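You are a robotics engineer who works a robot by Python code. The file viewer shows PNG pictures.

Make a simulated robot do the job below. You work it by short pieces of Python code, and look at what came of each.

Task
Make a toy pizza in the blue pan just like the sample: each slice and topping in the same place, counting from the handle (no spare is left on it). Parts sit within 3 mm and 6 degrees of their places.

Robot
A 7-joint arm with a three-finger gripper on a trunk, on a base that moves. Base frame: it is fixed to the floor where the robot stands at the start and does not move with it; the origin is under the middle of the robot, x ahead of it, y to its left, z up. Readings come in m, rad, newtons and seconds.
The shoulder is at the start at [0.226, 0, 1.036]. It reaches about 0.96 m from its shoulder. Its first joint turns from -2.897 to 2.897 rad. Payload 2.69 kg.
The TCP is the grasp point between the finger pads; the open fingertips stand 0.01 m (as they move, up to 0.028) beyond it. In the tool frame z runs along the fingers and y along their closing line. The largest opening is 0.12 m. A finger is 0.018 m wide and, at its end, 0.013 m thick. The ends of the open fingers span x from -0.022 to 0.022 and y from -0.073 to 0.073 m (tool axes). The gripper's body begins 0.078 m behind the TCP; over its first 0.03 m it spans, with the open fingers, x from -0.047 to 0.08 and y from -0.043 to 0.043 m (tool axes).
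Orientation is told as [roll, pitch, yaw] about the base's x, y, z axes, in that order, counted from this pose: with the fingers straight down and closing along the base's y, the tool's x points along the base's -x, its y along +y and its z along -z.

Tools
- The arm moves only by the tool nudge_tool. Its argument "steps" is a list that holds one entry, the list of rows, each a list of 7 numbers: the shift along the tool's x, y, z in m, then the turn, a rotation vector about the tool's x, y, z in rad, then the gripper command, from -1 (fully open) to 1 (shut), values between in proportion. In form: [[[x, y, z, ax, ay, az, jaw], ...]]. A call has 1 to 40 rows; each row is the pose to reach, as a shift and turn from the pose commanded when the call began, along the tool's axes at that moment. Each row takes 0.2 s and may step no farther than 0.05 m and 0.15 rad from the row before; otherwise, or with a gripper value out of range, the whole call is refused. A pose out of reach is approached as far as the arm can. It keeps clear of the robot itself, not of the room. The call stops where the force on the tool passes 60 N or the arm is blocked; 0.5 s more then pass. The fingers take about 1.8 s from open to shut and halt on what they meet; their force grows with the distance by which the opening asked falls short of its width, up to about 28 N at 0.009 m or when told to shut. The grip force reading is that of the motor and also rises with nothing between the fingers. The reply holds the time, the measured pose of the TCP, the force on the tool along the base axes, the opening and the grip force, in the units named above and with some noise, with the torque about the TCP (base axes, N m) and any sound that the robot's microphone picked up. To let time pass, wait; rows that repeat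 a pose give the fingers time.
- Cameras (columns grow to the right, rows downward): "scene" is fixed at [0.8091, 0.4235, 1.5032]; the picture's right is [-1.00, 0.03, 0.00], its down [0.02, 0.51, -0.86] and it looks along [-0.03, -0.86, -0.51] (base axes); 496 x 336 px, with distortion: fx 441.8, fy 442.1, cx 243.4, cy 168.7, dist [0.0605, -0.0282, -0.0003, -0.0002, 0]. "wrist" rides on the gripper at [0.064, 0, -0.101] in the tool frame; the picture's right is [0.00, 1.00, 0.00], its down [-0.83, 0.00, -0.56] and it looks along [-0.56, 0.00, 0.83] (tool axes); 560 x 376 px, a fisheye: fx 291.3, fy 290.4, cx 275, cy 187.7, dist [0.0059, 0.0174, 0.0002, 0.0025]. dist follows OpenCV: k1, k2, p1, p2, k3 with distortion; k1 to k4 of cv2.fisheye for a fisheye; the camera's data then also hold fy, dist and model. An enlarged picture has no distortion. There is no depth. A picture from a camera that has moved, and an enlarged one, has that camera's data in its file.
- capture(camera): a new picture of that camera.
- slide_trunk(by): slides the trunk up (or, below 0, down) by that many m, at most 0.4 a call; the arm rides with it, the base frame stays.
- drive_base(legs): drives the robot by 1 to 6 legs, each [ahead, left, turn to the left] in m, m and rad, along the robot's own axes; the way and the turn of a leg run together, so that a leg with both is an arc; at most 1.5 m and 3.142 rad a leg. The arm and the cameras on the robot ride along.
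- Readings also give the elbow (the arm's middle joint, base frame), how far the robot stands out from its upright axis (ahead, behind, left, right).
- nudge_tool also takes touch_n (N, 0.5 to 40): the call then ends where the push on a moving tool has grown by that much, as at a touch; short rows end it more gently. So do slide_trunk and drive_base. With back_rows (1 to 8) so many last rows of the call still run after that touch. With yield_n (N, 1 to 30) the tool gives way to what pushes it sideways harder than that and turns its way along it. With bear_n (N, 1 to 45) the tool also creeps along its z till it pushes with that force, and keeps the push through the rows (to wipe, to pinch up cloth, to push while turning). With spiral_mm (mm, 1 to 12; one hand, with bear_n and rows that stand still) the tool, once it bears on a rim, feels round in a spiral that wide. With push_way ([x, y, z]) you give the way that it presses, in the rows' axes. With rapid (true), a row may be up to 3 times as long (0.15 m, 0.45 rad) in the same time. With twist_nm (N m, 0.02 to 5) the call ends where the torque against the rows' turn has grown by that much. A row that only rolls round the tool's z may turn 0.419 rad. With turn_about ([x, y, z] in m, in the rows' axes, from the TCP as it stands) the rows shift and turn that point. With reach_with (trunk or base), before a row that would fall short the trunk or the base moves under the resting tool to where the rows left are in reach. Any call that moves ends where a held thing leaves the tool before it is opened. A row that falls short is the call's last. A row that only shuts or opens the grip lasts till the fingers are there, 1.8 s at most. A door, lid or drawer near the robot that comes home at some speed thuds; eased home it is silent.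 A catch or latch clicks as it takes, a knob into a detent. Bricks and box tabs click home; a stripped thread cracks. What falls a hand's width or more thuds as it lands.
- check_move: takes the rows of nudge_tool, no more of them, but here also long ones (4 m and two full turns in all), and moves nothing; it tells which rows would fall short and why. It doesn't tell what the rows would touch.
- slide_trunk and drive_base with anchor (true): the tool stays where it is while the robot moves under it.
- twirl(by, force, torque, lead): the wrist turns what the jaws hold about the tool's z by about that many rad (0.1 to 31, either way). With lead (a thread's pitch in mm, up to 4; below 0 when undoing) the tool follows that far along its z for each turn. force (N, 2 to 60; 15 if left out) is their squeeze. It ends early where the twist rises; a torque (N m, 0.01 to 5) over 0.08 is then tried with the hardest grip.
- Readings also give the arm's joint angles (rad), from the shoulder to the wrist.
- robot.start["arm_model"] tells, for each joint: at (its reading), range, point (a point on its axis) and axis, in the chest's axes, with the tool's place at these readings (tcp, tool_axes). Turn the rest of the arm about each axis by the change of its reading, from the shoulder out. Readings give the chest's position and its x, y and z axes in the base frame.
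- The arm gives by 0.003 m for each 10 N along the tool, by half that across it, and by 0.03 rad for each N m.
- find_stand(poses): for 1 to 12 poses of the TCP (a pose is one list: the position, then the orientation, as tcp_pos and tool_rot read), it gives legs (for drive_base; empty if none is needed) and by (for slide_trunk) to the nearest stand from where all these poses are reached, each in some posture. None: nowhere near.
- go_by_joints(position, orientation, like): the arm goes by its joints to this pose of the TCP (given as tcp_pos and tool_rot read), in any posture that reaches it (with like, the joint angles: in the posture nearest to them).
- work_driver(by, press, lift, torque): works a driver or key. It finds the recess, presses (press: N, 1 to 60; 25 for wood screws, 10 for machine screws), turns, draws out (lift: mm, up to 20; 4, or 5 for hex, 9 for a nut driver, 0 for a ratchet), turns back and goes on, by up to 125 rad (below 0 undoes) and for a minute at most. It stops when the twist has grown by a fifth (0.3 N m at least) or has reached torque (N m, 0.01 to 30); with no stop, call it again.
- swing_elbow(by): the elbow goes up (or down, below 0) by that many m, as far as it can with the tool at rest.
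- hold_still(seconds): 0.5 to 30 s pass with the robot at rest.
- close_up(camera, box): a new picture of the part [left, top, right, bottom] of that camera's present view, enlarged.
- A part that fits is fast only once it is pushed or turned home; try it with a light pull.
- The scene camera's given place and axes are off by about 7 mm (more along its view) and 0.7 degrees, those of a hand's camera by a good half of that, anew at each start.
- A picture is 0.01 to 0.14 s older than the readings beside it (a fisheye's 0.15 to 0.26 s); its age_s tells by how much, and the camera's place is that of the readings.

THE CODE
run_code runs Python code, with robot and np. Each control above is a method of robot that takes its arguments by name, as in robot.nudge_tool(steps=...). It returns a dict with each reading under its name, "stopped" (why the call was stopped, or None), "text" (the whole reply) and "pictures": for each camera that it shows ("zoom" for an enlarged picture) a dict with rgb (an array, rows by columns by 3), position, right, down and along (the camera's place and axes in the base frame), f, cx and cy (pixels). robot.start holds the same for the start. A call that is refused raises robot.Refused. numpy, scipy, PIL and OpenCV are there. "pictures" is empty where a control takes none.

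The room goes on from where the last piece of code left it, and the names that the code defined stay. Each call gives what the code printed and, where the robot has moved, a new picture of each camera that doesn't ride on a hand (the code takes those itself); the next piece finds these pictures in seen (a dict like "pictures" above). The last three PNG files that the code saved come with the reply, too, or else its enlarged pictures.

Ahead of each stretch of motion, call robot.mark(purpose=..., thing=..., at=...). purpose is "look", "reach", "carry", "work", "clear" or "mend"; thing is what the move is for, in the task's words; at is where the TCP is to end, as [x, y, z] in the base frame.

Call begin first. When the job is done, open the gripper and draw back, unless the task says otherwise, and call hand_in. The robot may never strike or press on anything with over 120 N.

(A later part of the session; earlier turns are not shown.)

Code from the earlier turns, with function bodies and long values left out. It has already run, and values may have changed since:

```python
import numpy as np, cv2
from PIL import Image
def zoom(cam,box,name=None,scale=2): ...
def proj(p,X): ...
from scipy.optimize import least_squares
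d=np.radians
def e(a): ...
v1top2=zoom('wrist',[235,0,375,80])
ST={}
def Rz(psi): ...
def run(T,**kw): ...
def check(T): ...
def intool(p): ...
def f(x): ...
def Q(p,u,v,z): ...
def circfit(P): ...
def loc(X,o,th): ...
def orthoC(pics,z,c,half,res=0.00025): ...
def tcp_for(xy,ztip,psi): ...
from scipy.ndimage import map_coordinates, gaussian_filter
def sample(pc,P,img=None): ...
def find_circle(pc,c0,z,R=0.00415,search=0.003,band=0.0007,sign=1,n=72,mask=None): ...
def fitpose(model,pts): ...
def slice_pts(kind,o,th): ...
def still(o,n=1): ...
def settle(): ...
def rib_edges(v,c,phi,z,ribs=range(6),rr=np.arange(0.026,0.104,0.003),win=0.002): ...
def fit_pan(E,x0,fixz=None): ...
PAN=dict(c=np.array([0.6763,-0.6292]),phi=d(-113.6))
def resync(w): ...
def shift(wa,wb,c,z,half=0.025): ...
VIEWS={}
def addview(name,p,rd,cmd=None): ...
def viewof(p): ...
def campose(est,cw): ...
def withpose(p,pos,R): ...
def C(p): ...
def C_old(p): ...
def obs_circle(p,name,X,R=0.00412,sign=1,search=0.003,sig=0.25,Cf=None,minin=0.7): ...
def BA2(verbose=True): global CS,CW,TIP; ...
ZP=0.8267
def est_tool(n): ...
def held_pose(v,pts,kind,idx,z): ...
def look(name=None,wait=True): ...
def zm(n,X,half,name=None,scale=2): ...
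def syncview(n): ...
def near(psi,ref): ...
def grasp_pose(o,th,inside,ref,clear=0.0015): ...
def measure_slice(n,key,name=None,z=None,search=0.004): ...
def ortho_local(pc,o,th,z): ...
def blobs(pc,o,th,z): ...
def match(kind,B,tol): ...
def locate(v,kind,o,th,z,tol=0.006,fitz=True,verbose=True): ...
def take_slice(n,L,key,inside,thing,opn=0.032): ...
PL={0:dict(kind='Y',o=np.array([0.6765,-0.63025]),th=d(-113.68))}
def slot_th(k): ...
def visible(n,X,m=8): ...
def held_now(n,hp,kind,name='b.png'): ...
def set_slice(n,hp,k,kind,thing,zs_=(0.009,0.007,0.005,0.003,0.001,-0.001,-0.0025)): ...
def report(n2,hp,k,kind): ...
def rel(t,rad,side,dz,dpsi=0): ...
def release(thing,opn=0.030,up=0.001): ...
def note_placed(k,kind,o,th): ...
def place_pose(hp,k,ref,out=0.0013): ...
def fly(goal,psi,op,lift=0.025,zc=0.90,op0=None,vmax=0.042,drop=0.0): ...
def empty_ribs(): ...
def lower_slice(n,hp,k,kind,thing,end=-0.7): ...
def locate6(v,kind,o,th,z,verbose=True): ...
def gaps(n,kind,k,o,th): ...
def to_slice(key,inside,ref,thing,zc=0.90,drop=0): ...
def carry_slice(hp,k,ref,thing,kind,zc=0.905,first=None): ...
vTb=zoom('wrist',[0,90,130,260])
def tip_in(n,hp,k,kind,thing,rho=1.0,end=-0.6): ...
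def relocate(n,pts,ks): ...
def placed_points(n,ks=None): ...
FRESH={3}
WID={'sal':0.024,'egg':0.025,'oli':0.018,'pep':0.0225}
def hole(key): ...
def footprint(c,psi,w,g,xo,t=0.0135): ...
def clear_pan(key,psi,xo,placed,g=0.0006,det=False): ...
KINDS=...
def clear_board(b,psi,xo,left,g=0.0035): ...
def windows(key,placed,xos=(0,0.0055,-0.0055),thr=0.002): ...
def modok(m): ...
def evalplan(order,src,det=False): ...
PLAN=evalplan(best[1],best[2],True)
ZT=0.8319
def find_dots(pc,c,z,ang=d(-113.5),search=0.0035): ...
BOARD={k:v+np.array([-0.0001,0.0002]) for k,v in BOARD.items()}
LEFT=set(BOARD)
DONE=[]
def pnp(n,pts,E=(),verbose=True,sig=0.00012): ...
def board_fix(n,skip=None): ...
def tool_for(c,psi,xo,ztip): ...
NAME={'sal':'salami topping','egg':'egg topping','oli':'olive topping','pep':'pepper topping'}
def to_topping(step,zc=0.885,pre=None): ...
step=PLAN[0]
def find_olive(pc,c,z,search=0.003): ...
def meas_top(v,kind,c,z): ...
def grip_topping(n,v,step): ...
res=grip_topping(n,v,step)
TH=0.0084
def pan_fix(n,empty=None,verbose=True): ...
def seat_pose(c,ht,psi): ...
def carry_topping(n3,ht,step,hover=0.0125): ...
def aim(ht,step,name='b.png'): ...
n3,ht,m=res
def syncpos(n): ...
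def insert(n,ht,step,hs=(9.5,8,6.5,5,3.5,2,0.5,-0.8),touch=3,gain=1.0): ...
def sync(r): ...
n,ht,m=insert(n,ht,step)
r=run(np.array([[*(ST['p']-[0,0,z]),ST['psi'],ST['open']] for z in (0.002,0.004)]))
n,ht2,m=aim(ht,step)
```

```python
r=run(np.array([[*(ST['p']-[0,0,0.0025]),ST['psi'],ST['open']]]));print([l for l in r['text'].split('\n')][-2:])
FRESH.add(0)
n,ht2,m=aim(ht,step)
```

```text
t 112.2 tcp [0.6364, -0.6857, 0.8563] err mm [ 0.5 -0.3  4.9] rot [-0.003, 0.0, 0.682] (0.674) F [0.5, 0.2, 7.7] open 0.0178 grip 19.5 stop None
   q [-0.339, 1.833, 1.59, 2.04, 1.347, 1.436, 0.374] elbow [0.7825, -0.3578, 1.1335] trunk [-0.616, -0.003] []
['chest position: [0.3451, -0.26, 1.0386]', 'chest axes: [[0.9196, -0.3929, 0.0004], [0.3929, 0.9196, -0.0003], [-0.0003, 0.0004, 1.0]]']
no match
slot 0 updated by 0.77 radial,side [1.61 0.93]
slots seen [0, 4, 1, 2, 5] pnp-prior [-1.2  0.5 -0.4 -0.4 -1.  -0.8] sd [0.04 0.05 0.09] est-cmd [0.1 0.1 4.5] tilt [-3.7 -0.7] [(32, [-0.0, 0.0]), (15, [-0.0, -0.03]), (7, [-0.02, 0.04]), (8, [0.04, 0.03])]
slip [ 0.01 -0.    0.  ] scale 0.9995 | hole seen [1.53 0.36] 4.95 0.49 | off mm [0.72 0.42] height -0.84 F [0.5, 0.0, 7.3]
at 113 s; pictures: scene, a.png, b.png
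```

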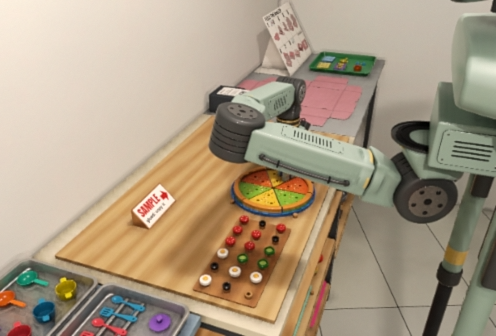

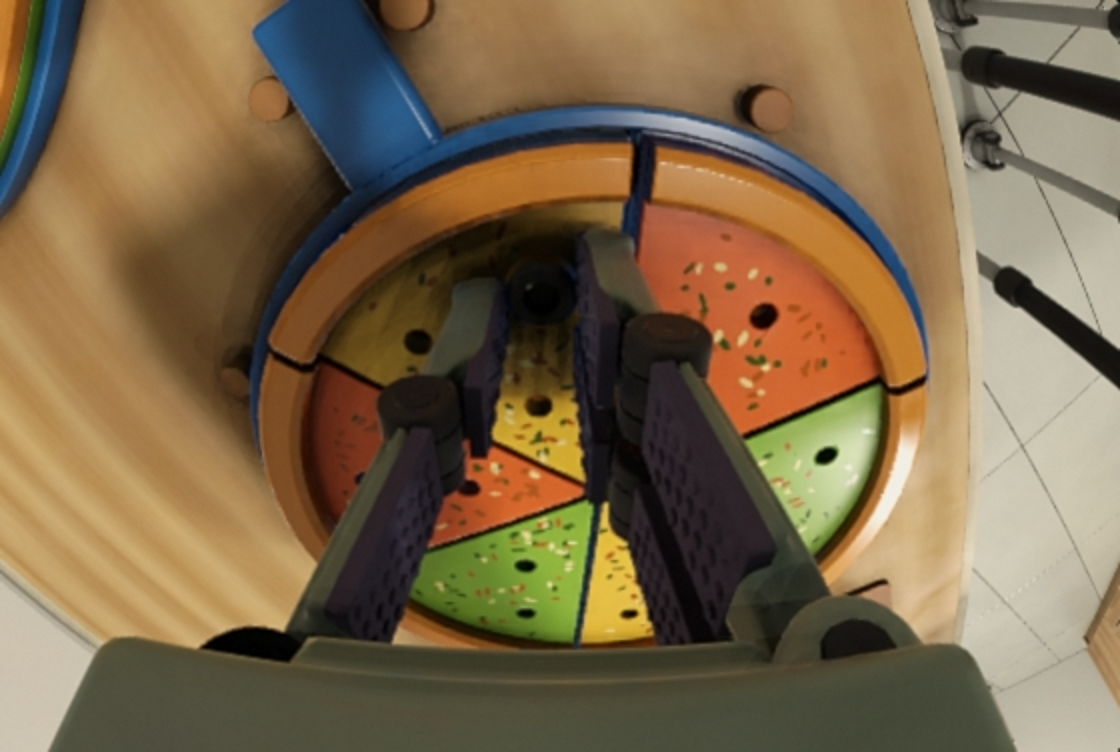

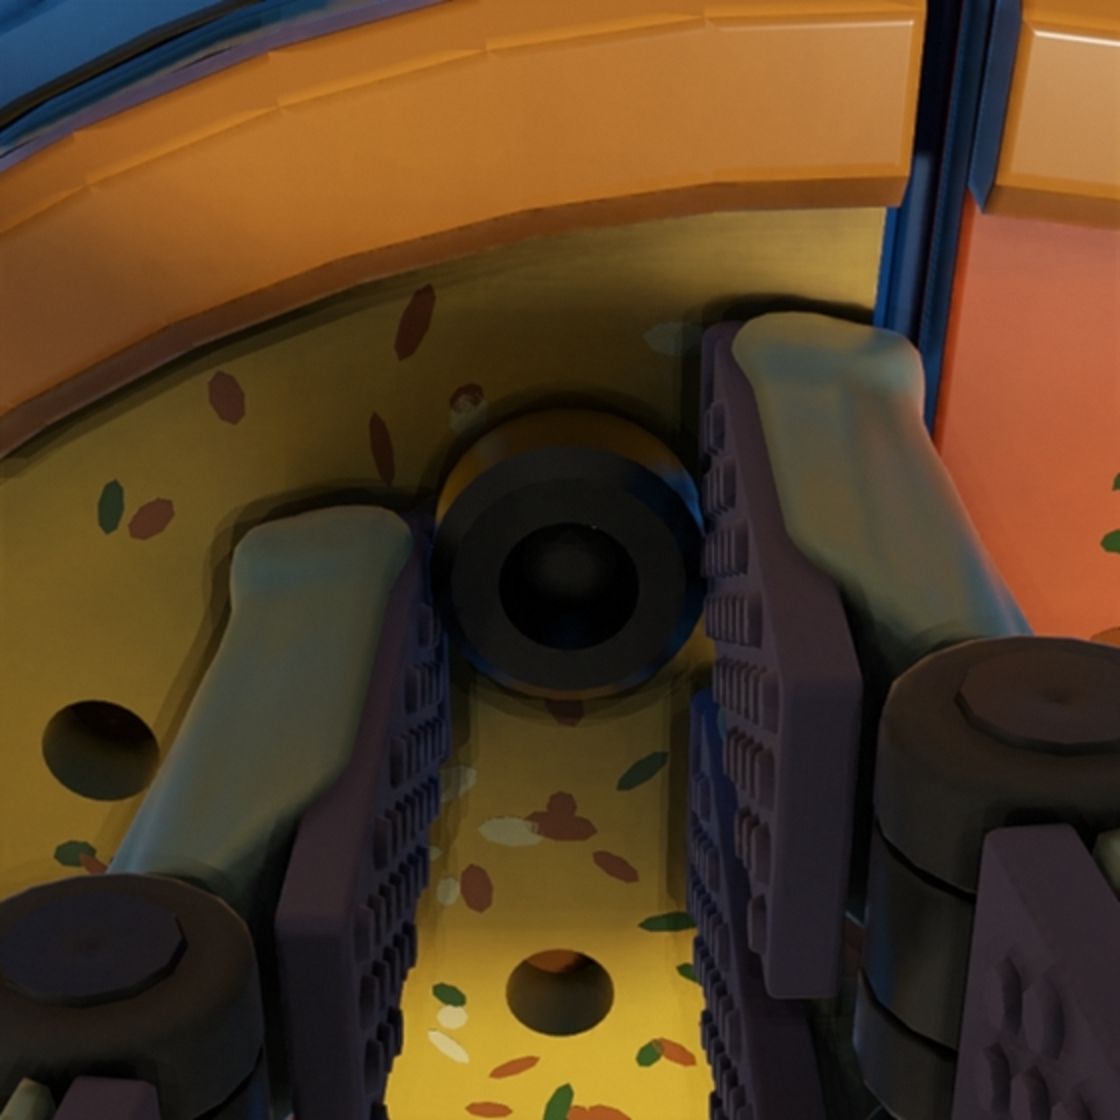

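```python
TH=0.0078
def find_egg(pc,c,z):
    c1=find_circle(pc,c,z,R=0.0059,search=0.003,sign=0)[0]
    a0=np.arctan2(*(pc['position'][:2]-c1)[::-1])
    pb=dict(pc);pb['rgb']=np.repeat(pc['rgb'][...,2:3],3,2)
    c2,R,rms,inl=find_circle(pb,c1,z,R=0.0058,search=0,sign=1,band=0.0008,mask=lambda a:np.cos(a-a0)>-0.1)
    return (c2,R/EGGR,None) if inl>0.7 else None
EGGR=0.0058
def sup(a,A,p): return A/(np.abs(np.cos(a))**p+np.abs(np.sin(a))**p)**(1/p)
PEP=[0.0076,3.2]
def find_pep(pc,c,z,free=False):
    a=np.linspace(0,2*np.pi,72,endpoint=False);E=np.stack([np.cos(a),np.sin(a)],1);ang=ST.get('pang',d(21.4))
    res=0.0001;g=np.arange(-0.014,0.014,res);X,Y=np.meshgrid(g,g,indexing='ij')
    I=np.log(sample(pc,np.stack([X.ravel()+c[0],Y.ravel()+c[1],np.full(X.size,z)],1)).reshape(X.shape+(3,))+10)
    I=gaussian_filter(I,(1,1,0))
    def at(P): return np.stack([map_coordinates(I[...,k],[(P[...,0]-g[0])/res,(P[...,1]-g[0])/res],order=1,mode='nearest') for k in range(3)],-1)
    gs=np.arange(-0.003,0.003,0.00015);A,B=np.meshgrid(gs,gs,indexing='ij');O=np.stack([A,B],-1);sc=0
    for ee,rr in zip(E[::2],sup(a-ang,*PEP)[::2]):
        o_,i_,o2=at(O+ee*(rr+0.0003)),at(O+ee*(rr-0.0003)),at(O+ee*(rr+0.0015))
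        sc=sc+np.minimum(np.linalg.norm(o_-i_,axis=-1),0.3)-np.minimum(np.linalg.norm(o_-o2,axis=-1),0.3)
    x=np.r_[O.reshape(-1,2)[sc.argmax()],ang,PEP]
    for band in (0.0007,0.0004,0.0003):
        rs=np.arange(-band,band,0.00003);R_=sup(a-x[2],x[3],x[4])[:,None]+rs;J=at(x[:2]+E[:,None]*R_[...,None])
        k=np.linalg.norm(np.gradient(J,axis=1),axis=2).argmax(1);P=x[:2]+E*R_[np.arange(72),k][:,None]
        def f(x):
            D=P-x[:2];return np.r_[(np.linalg.norm(D,axis=1)-sup(np.arctan2(D[:,1],D[:,0])-x[2],x[3],x[4]))*1e3,0 if free else (x[4]-PEP[1])*10]
        s=least_squares(f,x,x_scale=[1e-3,1e-3,0.1,1e-3,1],loss='cauchy',f_scale=0.07);x=s.x
    inl=(np.abs(s.fun)<0.15).mean()
    if free: print(x,inl)
    return (x[:2]+c[:2],x[3]/PEP[0],x[2]) if inl>0.6 else None
MEAS={'egg':find_egg,'pep':find_pep}
for vv,b in [(v1top2,(1,2)),(vTb,(1,2)),(vTb,(0,2)),(vTb,(0,3))]:
    m_=find_pep(C(vv),BOARD[b],0.8315,True);print(b,m_ and (((m_[0]-BOARD[b])*1e3).round(2),np.degrees(m_[2])))
for vv,b in [(v1top2,(1,1)),(v1top2,(2,2)),(v1top2,(2,0)),(vTb,(2,2)),(vTb,(0,1))]:
    m_=find_egg(C(vv),BOARD[b],0.8315);print(b,m_ and (((m_[0]-BOARD[b])*1e3).round(2),m_[1]*EGGR))
def board_fix(n,skip=None):
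    pts=[]
    for b in sorted(BOARD):
        kd=KINDS[b[0]][b[1]]
        if b==skip or not visible(n,np.r_[BOARD[b],ZT],15): continue
        if b not in LEFT:
            v=zm(n,np.r_[BOARD[b],ZSOCK],48);c,R,rms,inl=find_circle(C(v),BOARD[b],ZSOCK,R=0.0042,search=0.0025)
            if inl>0.85 and abs(R-0.0042)<0.0003: pts.append((v,np.r_[BOARD[b],ZSOCK][None],proj(C(v),np.r_[c,ZSOCK])))
        elif kd=='sal':
            v=zm(n,np.r_[BOARD[b],ZT],48);f_=find_dots(C(v),BOARD[b],ZT)
            if f_: pts.append((v,np.r_[BOARD[b],ZT][None],proj(C(v),np.r_[f_['c'],ZT])))
        elif kd=='oli':
            v=zm(n,np.r_[BOARD[b],ZT],48);f_=find_olive(C(v),BOARD[b],0.8315)
            if f_['inl']>0.85 and abs(f_['R']-0.0045)<0.0002: pts.append((v,np.r_[BOARD[b],0.8315][None],proj(C(v),np.r_[f_['c'],0.8315])))
    pnp(n,pts,sig=0.00025);return len(pts)
ZSOCK=0.8235
def let_go(step,up):
    kind=step[1];g=ST['p']+[0,0,up];opn=WID[kind]+0.0035
    robot.mark(purpose='clear',thing=NAME[kind],at=list(map(float,g)))
    run(np.array([[*g,ST['psi'],ST['open']],[*g,ST['psi'],opn]]) if up else still(opn));DONE.append(step[0]);FRESH.add(step[0][0])
let_go(step,0.0042)
syncpos(n)
step=PLAN[1]
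n,v=to_topping(step)
z_=zoom('scene',[226,157,320,221],'c.png')
```

```text
[ 3.93734165e-05 -4.72061772e-04  3.39152903e-01  7.63255541e-03
  2.75675494e+00] 0.6712328767123288
(1, 2) (array([ 0.04, -0.47]), np.float64(19.432029928552584))
[-6.09473895e-05  7.09778373e-05  3.63250212e-01  7.93930838e-03
  2.80708081e+00] 0.958904109589041
(1, 2) (array([-0.06,  0.07]), np.float64(20.812704040109423))
[6.41411031e-05 3.34878219e-04 3.62309541e-01 7.97628513e-03
 2.86002595e+00] 0.821917808219178
(0, 2) (array([0.06, 0.33]), np.float64(20.758807587231797))
[-1.12722526e-04  4.11150000e-04  3.76310991e-01  8.00236588e-03
  2.80294554e+00] 0.821917808219178
(0, 3) (array([-0.11,  0.41]), np.float64(21.561031560599897))
(1, 1) (array([ 0.26, -0.09]), np.float64(0.005890408111860489))
(2, 2) (array([ 0.09, -0.14]), np.float64(0.005858607805908821))
(2, 0) (array([ 0.3 , -0.24]), np.float64(0.0058942522165375145))
(2, 2) (array([-0.19, -0.12]), np.float64(0.005883929167660791))
(0, 1) (array([0.16, 0.44]), np.float64(0.005886897176262649))
t 114.1 tcp [0.638, -0.6849, 0.8563] err mm [2.1 0.5 0.7] rot [-0.001, 0.0, 0.676] (0.674) F [0.2, -0.4, 2.6] open 0.0216 grip 0.1 stop None
   q [-0.337, 1.833, 1.59, 2.037, 1.346, 1.438, 0.38] elbow [0.7855, -0.3604, 1.1325] trunk [-0.616, -0.003] []
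10 every row is in reach
t 116.5 tcp [0.7539, -0.3897, 0.8696] err mm [ 0.3  0.2 -0.1] rot [0.004, -0.002, 1.112] (1.115) F [0.3, 0.0, -0.2] open 0.0299 grip 0.0 stop None
   q [-1.34, 1.792, 1.44, 2.374, 1.323, 1.504, 0.585] elbow [0.6771, -0.0374, 1.1205] trunk [-0.616, -0.003] []
pnp-prior [-0.6  0.4  0.5 -0.6  0.4  2.8] sd [0.13 0.12 0.24] est-cmd [ 0.2 -0.1  0.4] tilt [ 1.7 -3. ] [(1, [-0.03, -0.05]), (1, [0.12, 0.04]), (1, [0.0, 0.01]), (1, [-0.03, 0.03]), (1, [0.12, 0.0]), (1, [-0.04, 0.01]), (1, [-0.05, -0.01])]
at 117 s; pictures: scene, a.png, b.png, c.png
```

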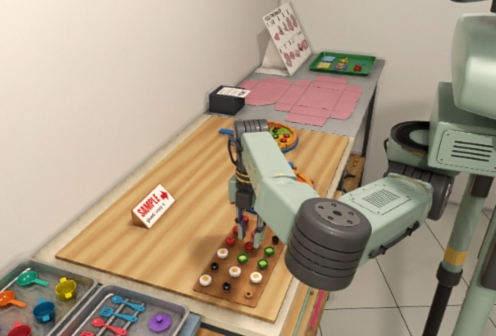

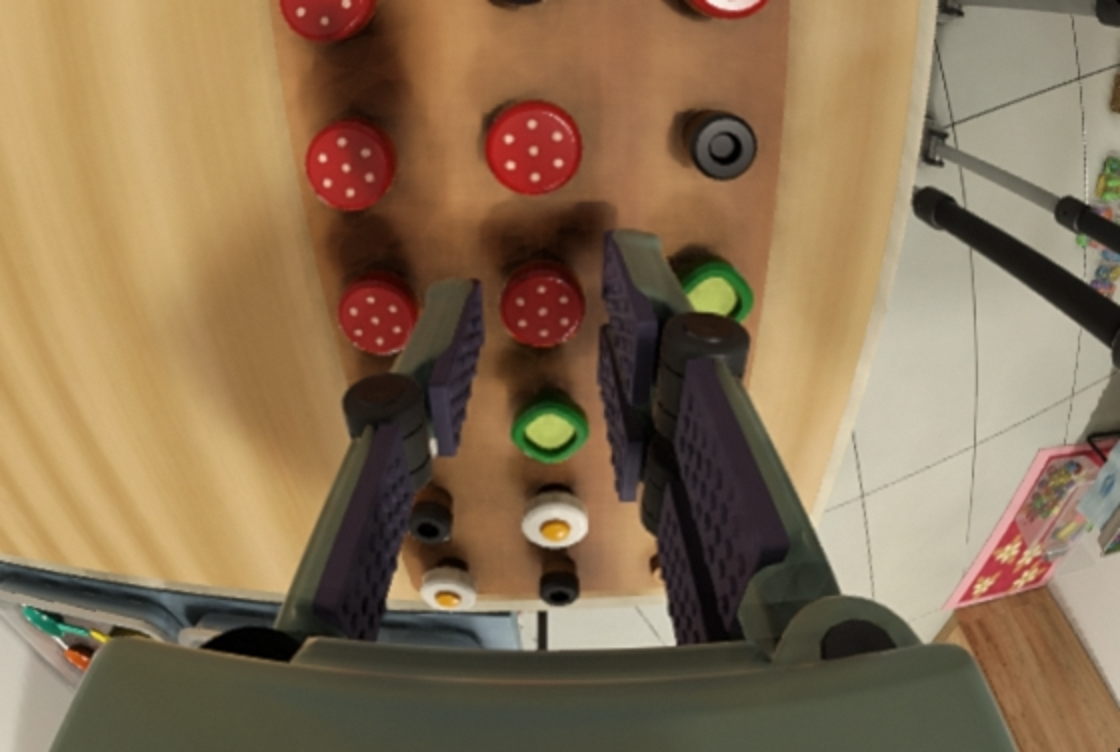

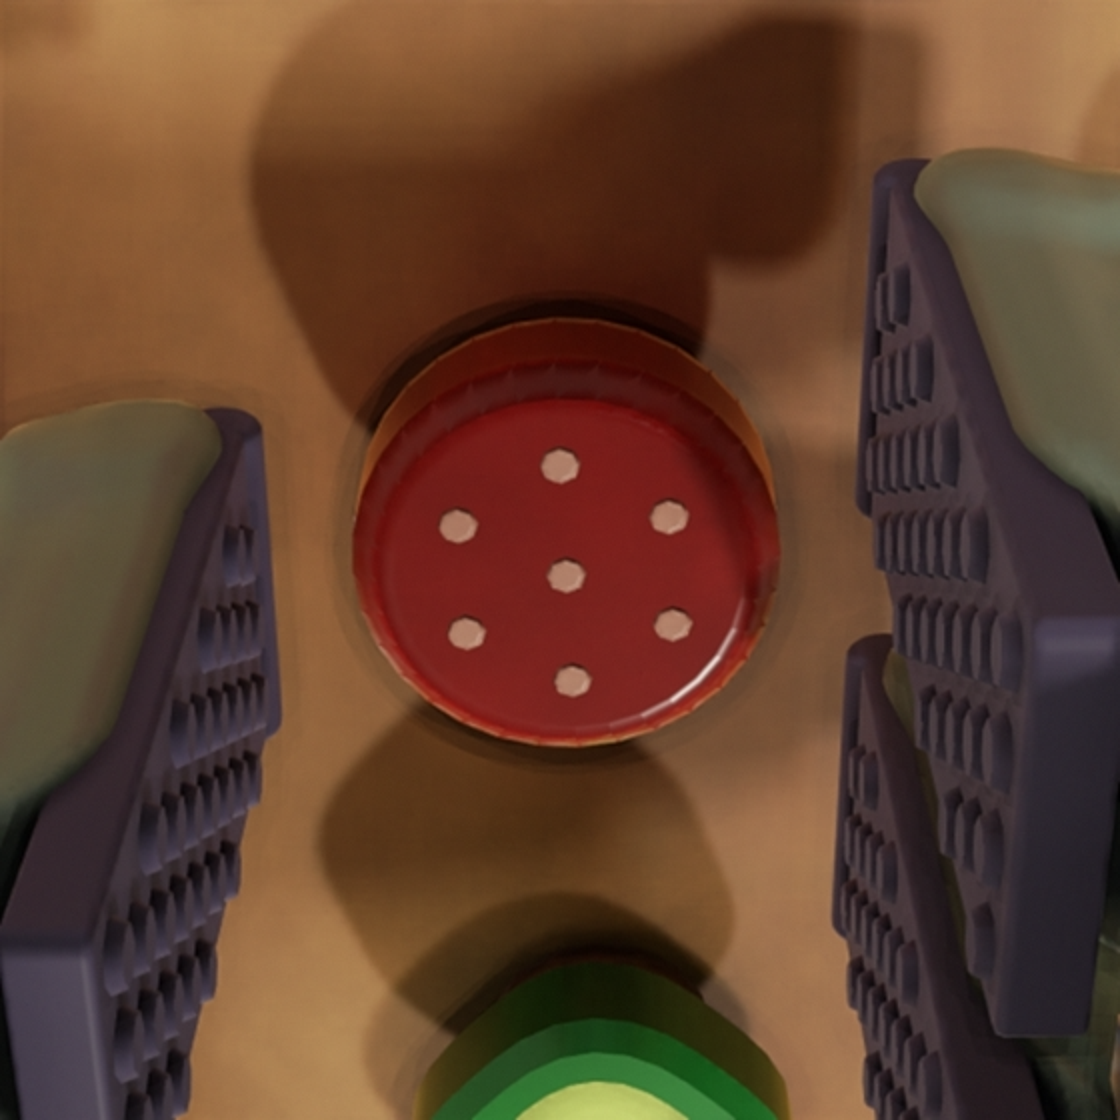

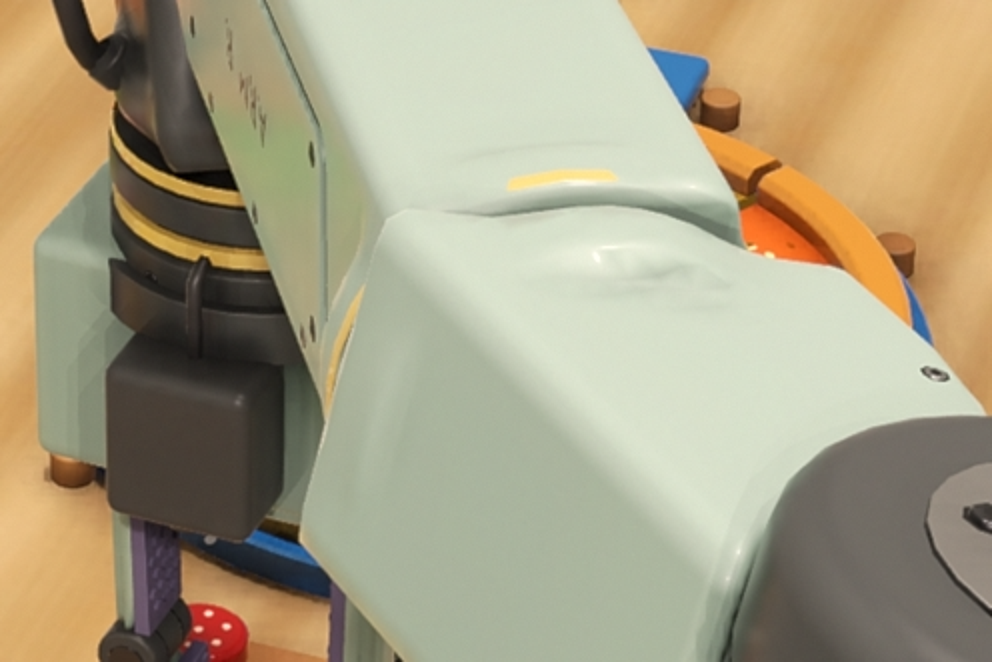

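```python
PEP=[0.00797,2.82];EGGR=0.00588
syncview=syncpos
def show(names,out='m.png'):
    ims=[Image.open(x) for x in names];H=560
    ims=[i.resize((int(i.width*H/i.height),H),Image.LANCZOS) for i in ims]
    Image.fromarray(np.hstack([np.array(i) for i in ims])).save(out)
res=grip_topping(n,v,step)
if res:
    import shutil;shutil.copy('b.png','c.png')
    n3,ht,m=res;n,ht,m=carry_topping(n3,ht,step)
```

```text
seen [-0.   -0.02] scale 0.9972
move [ -0.2   0.1 -17.6]
t 118.4 tcp [0.7526, -0.3908, 0.8524] err mm [-1.  -0.9 -0.1] rot [0.004, -0.004, 1.112] (1.115) F [0.2, -0.1, 0.0] open 0.0299 grip 0.1 stop None
   q [-1.332, 1.775, 1.491, 2.384, 1.372, 1.482, 0.574] elbow [0.6765, -0.0398, 1.1164] trunk [-0.616, -0.003] []
t 119.3 tcp [0.7526, -0.3908, 0.8523] err mm [-1.  -0.9 -0.2] rot [0.004, -0.005, 1.123] (1.115) F [-0.5, 0.0, 0.6] open 0.0245 grip 21.6 stop None
   q [-1.332, 1.777, 1.492, 2.384, 1.372, 1.48, 0.565] elbow [0.6765, -0.0398, 1.1164] trunk [-0.616, -0.003] []
pnp-prior [ 0.2  0.6  0.1 -1.   0.8  1.8] sd [0.13 0.12 0.24] est-cmd [ 0.1 -0.  -0.6] tilt [ 2.2 -3.1] [(1, [-0.05, -0.05]), (1, [0.13, -0.04]), (1, [-0.02, 0.03]), (1, [-0.01, 0.06]), (1, [-0.04, 0.05])]
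held mm [-5.5   0.04 20.04] scale 0.9961 z by scale -0.49
12 every row is in reach
t 121.9 tcp [0.7206, -0.5741, 0.8674] err mm [0.2 0.9 0.4] rot [0.004, -0.005, 1.123] (1.115) F [0.0, -0.7, 0.0] open 0.0245 grip 22.0 stop None
   q [-0.737, 1.871, 1.545, 2.164, 1.304, 1.431, 0.204] elbow [0.7756, -0.2205, 1.1461] trunk [-0.616, -0.003] []
slots seen [4, 3, 2] pnp-prior [-1.2 -0.5  0.8 -0.2  1.  -1.5] sd [0.05 0.06 0.08] est-cmd [-0.1  0.6  1. ] tilt [ 2.  -3.7] [(26, [-0.0, -0.01]), (11, [-0.01, 0.04]), (21, [0.0, -0.01])]
slip [ 0.02 -0.03 -0.  ] scale 0.9983 | hole seen [-1.34 -0.42] 4.14 0.39 | off mm [-0.1   0.66] height 13.54 F [1.0, -0.3, -0.7]
at 122 s; pictures: scene, c.png, a.png, b.png
```

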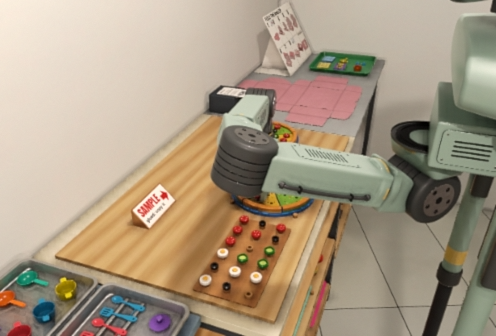

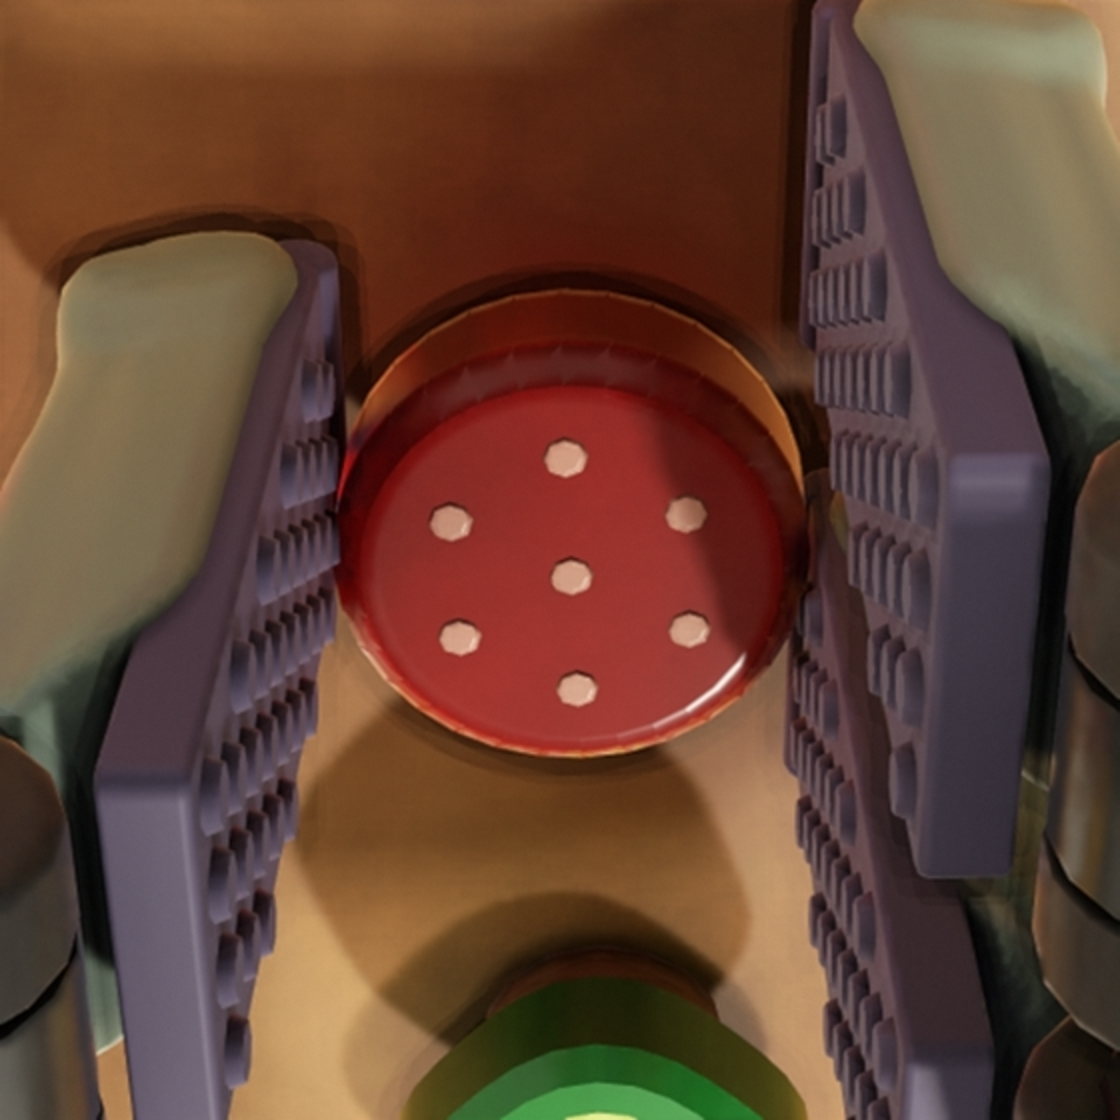

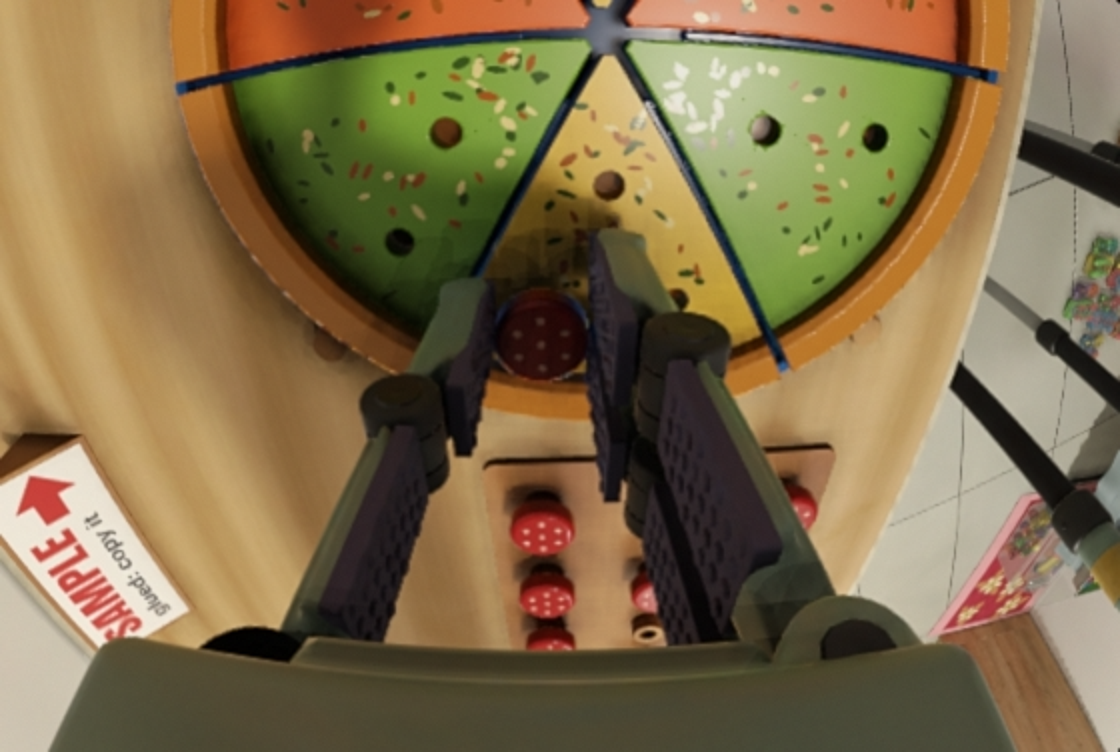

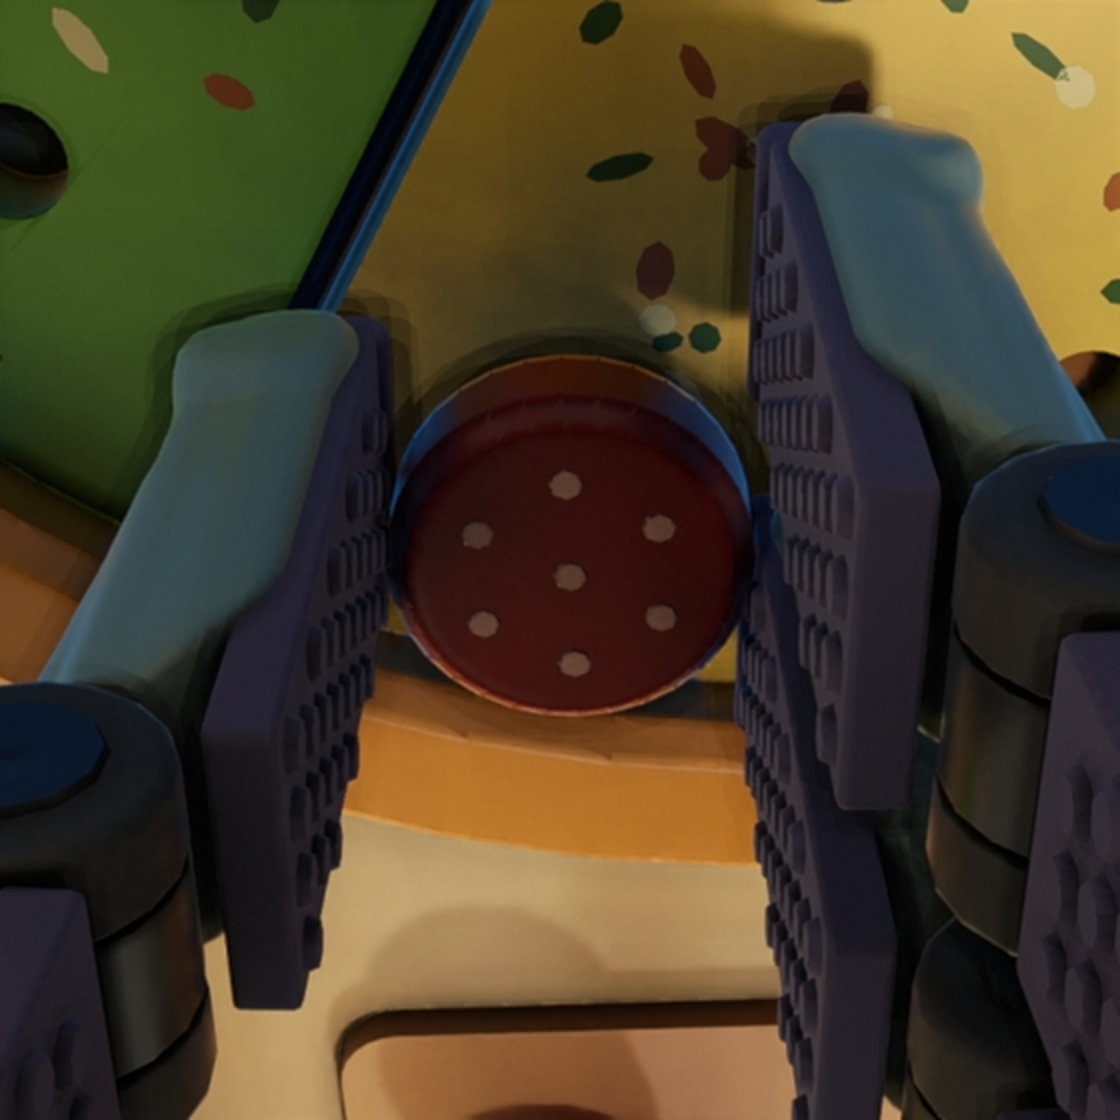

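```python
def insert(n,ht,step,hs=(10.5,8.5,6.5,4.5,2.5,0.8,-0.5,-1.2),touch=5,gain=0.8):
    key,kind=step[:2];syncpos(n);t,R=est_tool(n);X=t+R@ht;c=hole(key)
    S_=ST['p']+np.r_[(c-X[:2])*gain,ZP+TH-X[2]];h0=(X[2]-ZP-TH)*1e3
    hs=[h0-0.6]+[x for x in hs if x<h0-1.4]
    robot.mark(purpose='carry',thing=NAME[kind],at=list(map(float,S_)))
    r=run(np.array([[*(S_+[0,0,x*1e-3]),ST['psi'],ST['open']] for x in hs]),touch_n=touch);ST['stopped']=r['stopped']
    FRESH.add(key[0])
    return aim(ht,step)
n,ht,m=insert(n,ht,step)
```

```text
t 124.7 tcp [0.7206, -0.5769, 0.8576] err mm [ 0.2 -2.   4.3] rot [0.004, -0.005, 1.123] (1.115) F [-0.2, 0.4, -0.6] open 0.0245 grip 21.4 stop stopped in row 9: the force on the tool changed by as much as was asked; the commanded pose now lies on the row's line, as far along as the tool got
   q [-0.726, 1.861, 1.571, 2.164, 1.326, 1.415, 0.197] elbow [0.7789, -0.2202, 1.1385] trunk [-0.616, -0.003] []
slot 3 updated by 0.76 radial,side [-0.61 -0.17]
slots seen [4, 3, 2] pnp-prior [-0.4 -0.5 -0.6 -0.7  0.3 -1.4] sd [0.04 0.04 0.07] est-cmd [0.1 1.6 0.1] tilt [ 2.4 -3.3] [(28, [-0.0, -0.0]), (25, [0.0, 0.0])]
slip [-0.  0.  0.] scale 0.9982 | hole seen [-1.16 -0.91] 4.18 0.31 | off mm [0.19 0.39] height 3.19 F [0.4, 0.2, -0.4]
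at 125 s; pictures: scene, a.png, b.png
```

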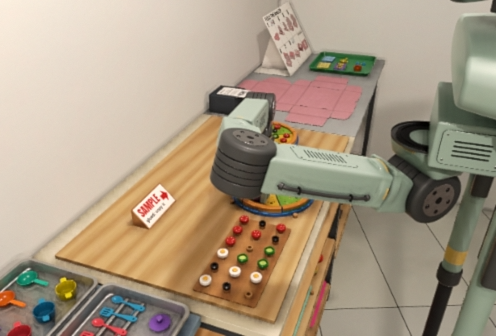

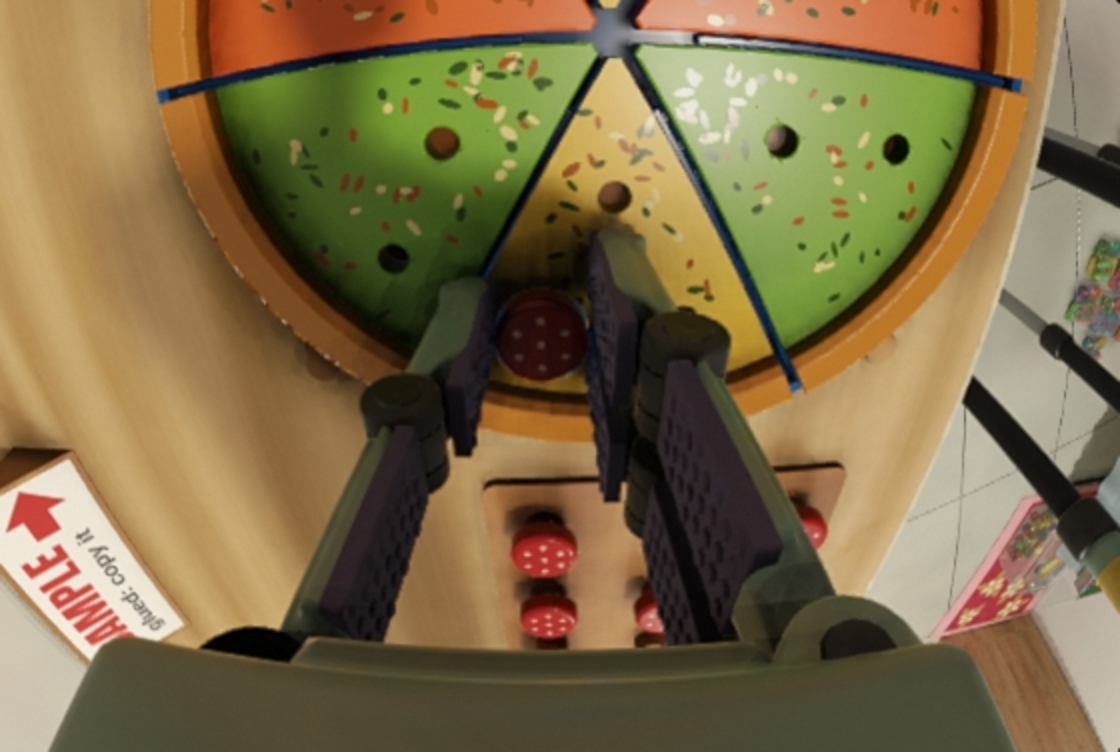

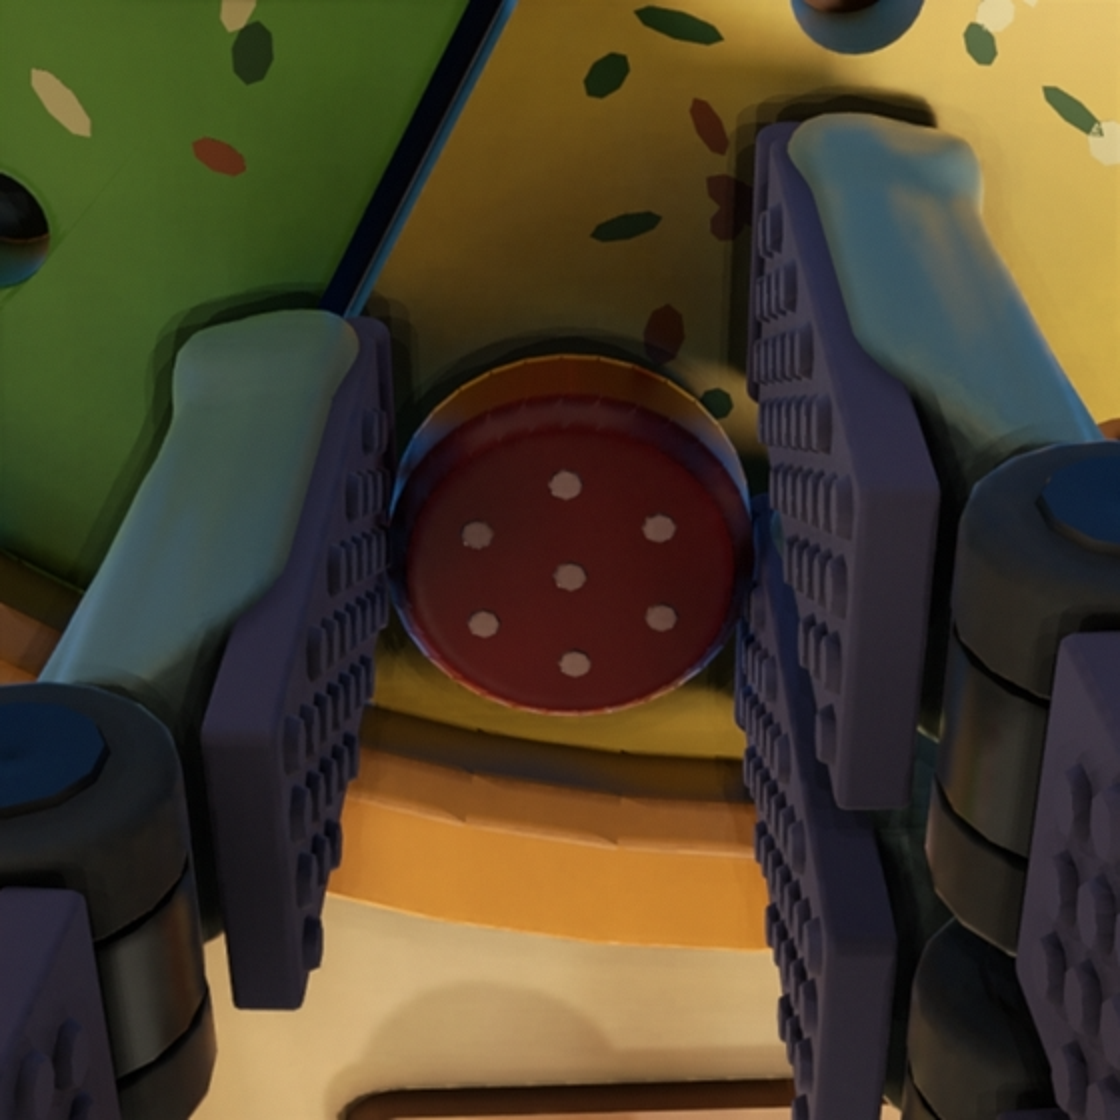

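```python
syncpos(n)
er3=np.r_[e(slot_th(3)),0]
robot.mark(purpose='carry',thing=NAME['sal'],at=list(map(float,ST['p']-[0,0,0.003])))
r=run(np.array([[*(ST['p']+er3*a-[0,0,z]),ST['psi'],ST['open']] for a,z in ((0.0006,0.0015),(0.001,0.003),(0.001,0.0042))]))
FRESH.add(3);n,ht2,m=aim(ht,step)
t,R=est_tool(n);X=t+R@ht;v=zm(n,X,55);pc=C(v);a0=np.arctan2(*(pc['position'][:2]-X[:2])[::-1])
for z in (ZP,ZP+0.001):
    c_,R_,rms,inl=find_circle(pc,hole(step[0]),z,R=0.0122,search=0,band=0.0009,sign=0,mask=lambda a:np.cos(a-a0)>0.45,n=180);print(z,(c_-hole(step[0]))*1e3,R_,rms,inl)
for b in [(2,5),(2,4),(2,3),(0,5),(1,4)]:
    vv=zm(n,np.r_[BOARD[b],ZT],48);f_=find_dots(C(vv),BOARD[b],ZT)
    if f_: print(b,((f_['c']-BOARD[b])*1e3).round(2),round(f_['sc'],4))
print(pc['position'])
```

```text
t 125.9 tcp [0.7218, -0.5761, 0.8567] err mm [ 0.7 -1.7  3.2] rot [0.0, -0.002, 1.123] (1.115) F [0.1, -1.9, 2.7] open 0.0245 grip 21.8 stop None
   q [-0.73, 1.859, 1.573, 2.168, 1.33, 1.412, 0.197] elbow [0.7755, -0.225, 1.1408] trunk [-0.616, -0.003] []
slot 3 updated by 0.26 radial,side [-0.35 -0.23]
slots seen [4, 3, 2] pnp-prior [-2.   1.1 -0.8  0.  -0.5 -1.7] sd [0.04 0.04 0.07] est-cmd [-0.3 -1.1  2.5] tilt [-0.8 -0.6] [(28, [-0.0, -0.01]), (24, [0.0, 0.0])]
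slip [ 0. -0.  0.] scale 0.9972 | hole seen [-0.5   1.03] 4.24 0.36 | off mm [ 0.25 -0.17] height 1.47 F [-0.8, -0.6, 2.6]
0.8267 [0.60073147 0.48502687] 0.012307758605258203 0.02531959371003622 1.0
0.8277 [ 0.34755445 -0.00894868] 0.01221854359356678 0.025437724462706104 1.0
(2, 5) [-1.   -0.28] 0.9988
(2, 4) [-0.89 -0.33] 1.0006
[ 0.68927331 -0.63649624  0.96074072]
at 126 s; pictures: scene, a.png, b.png
```

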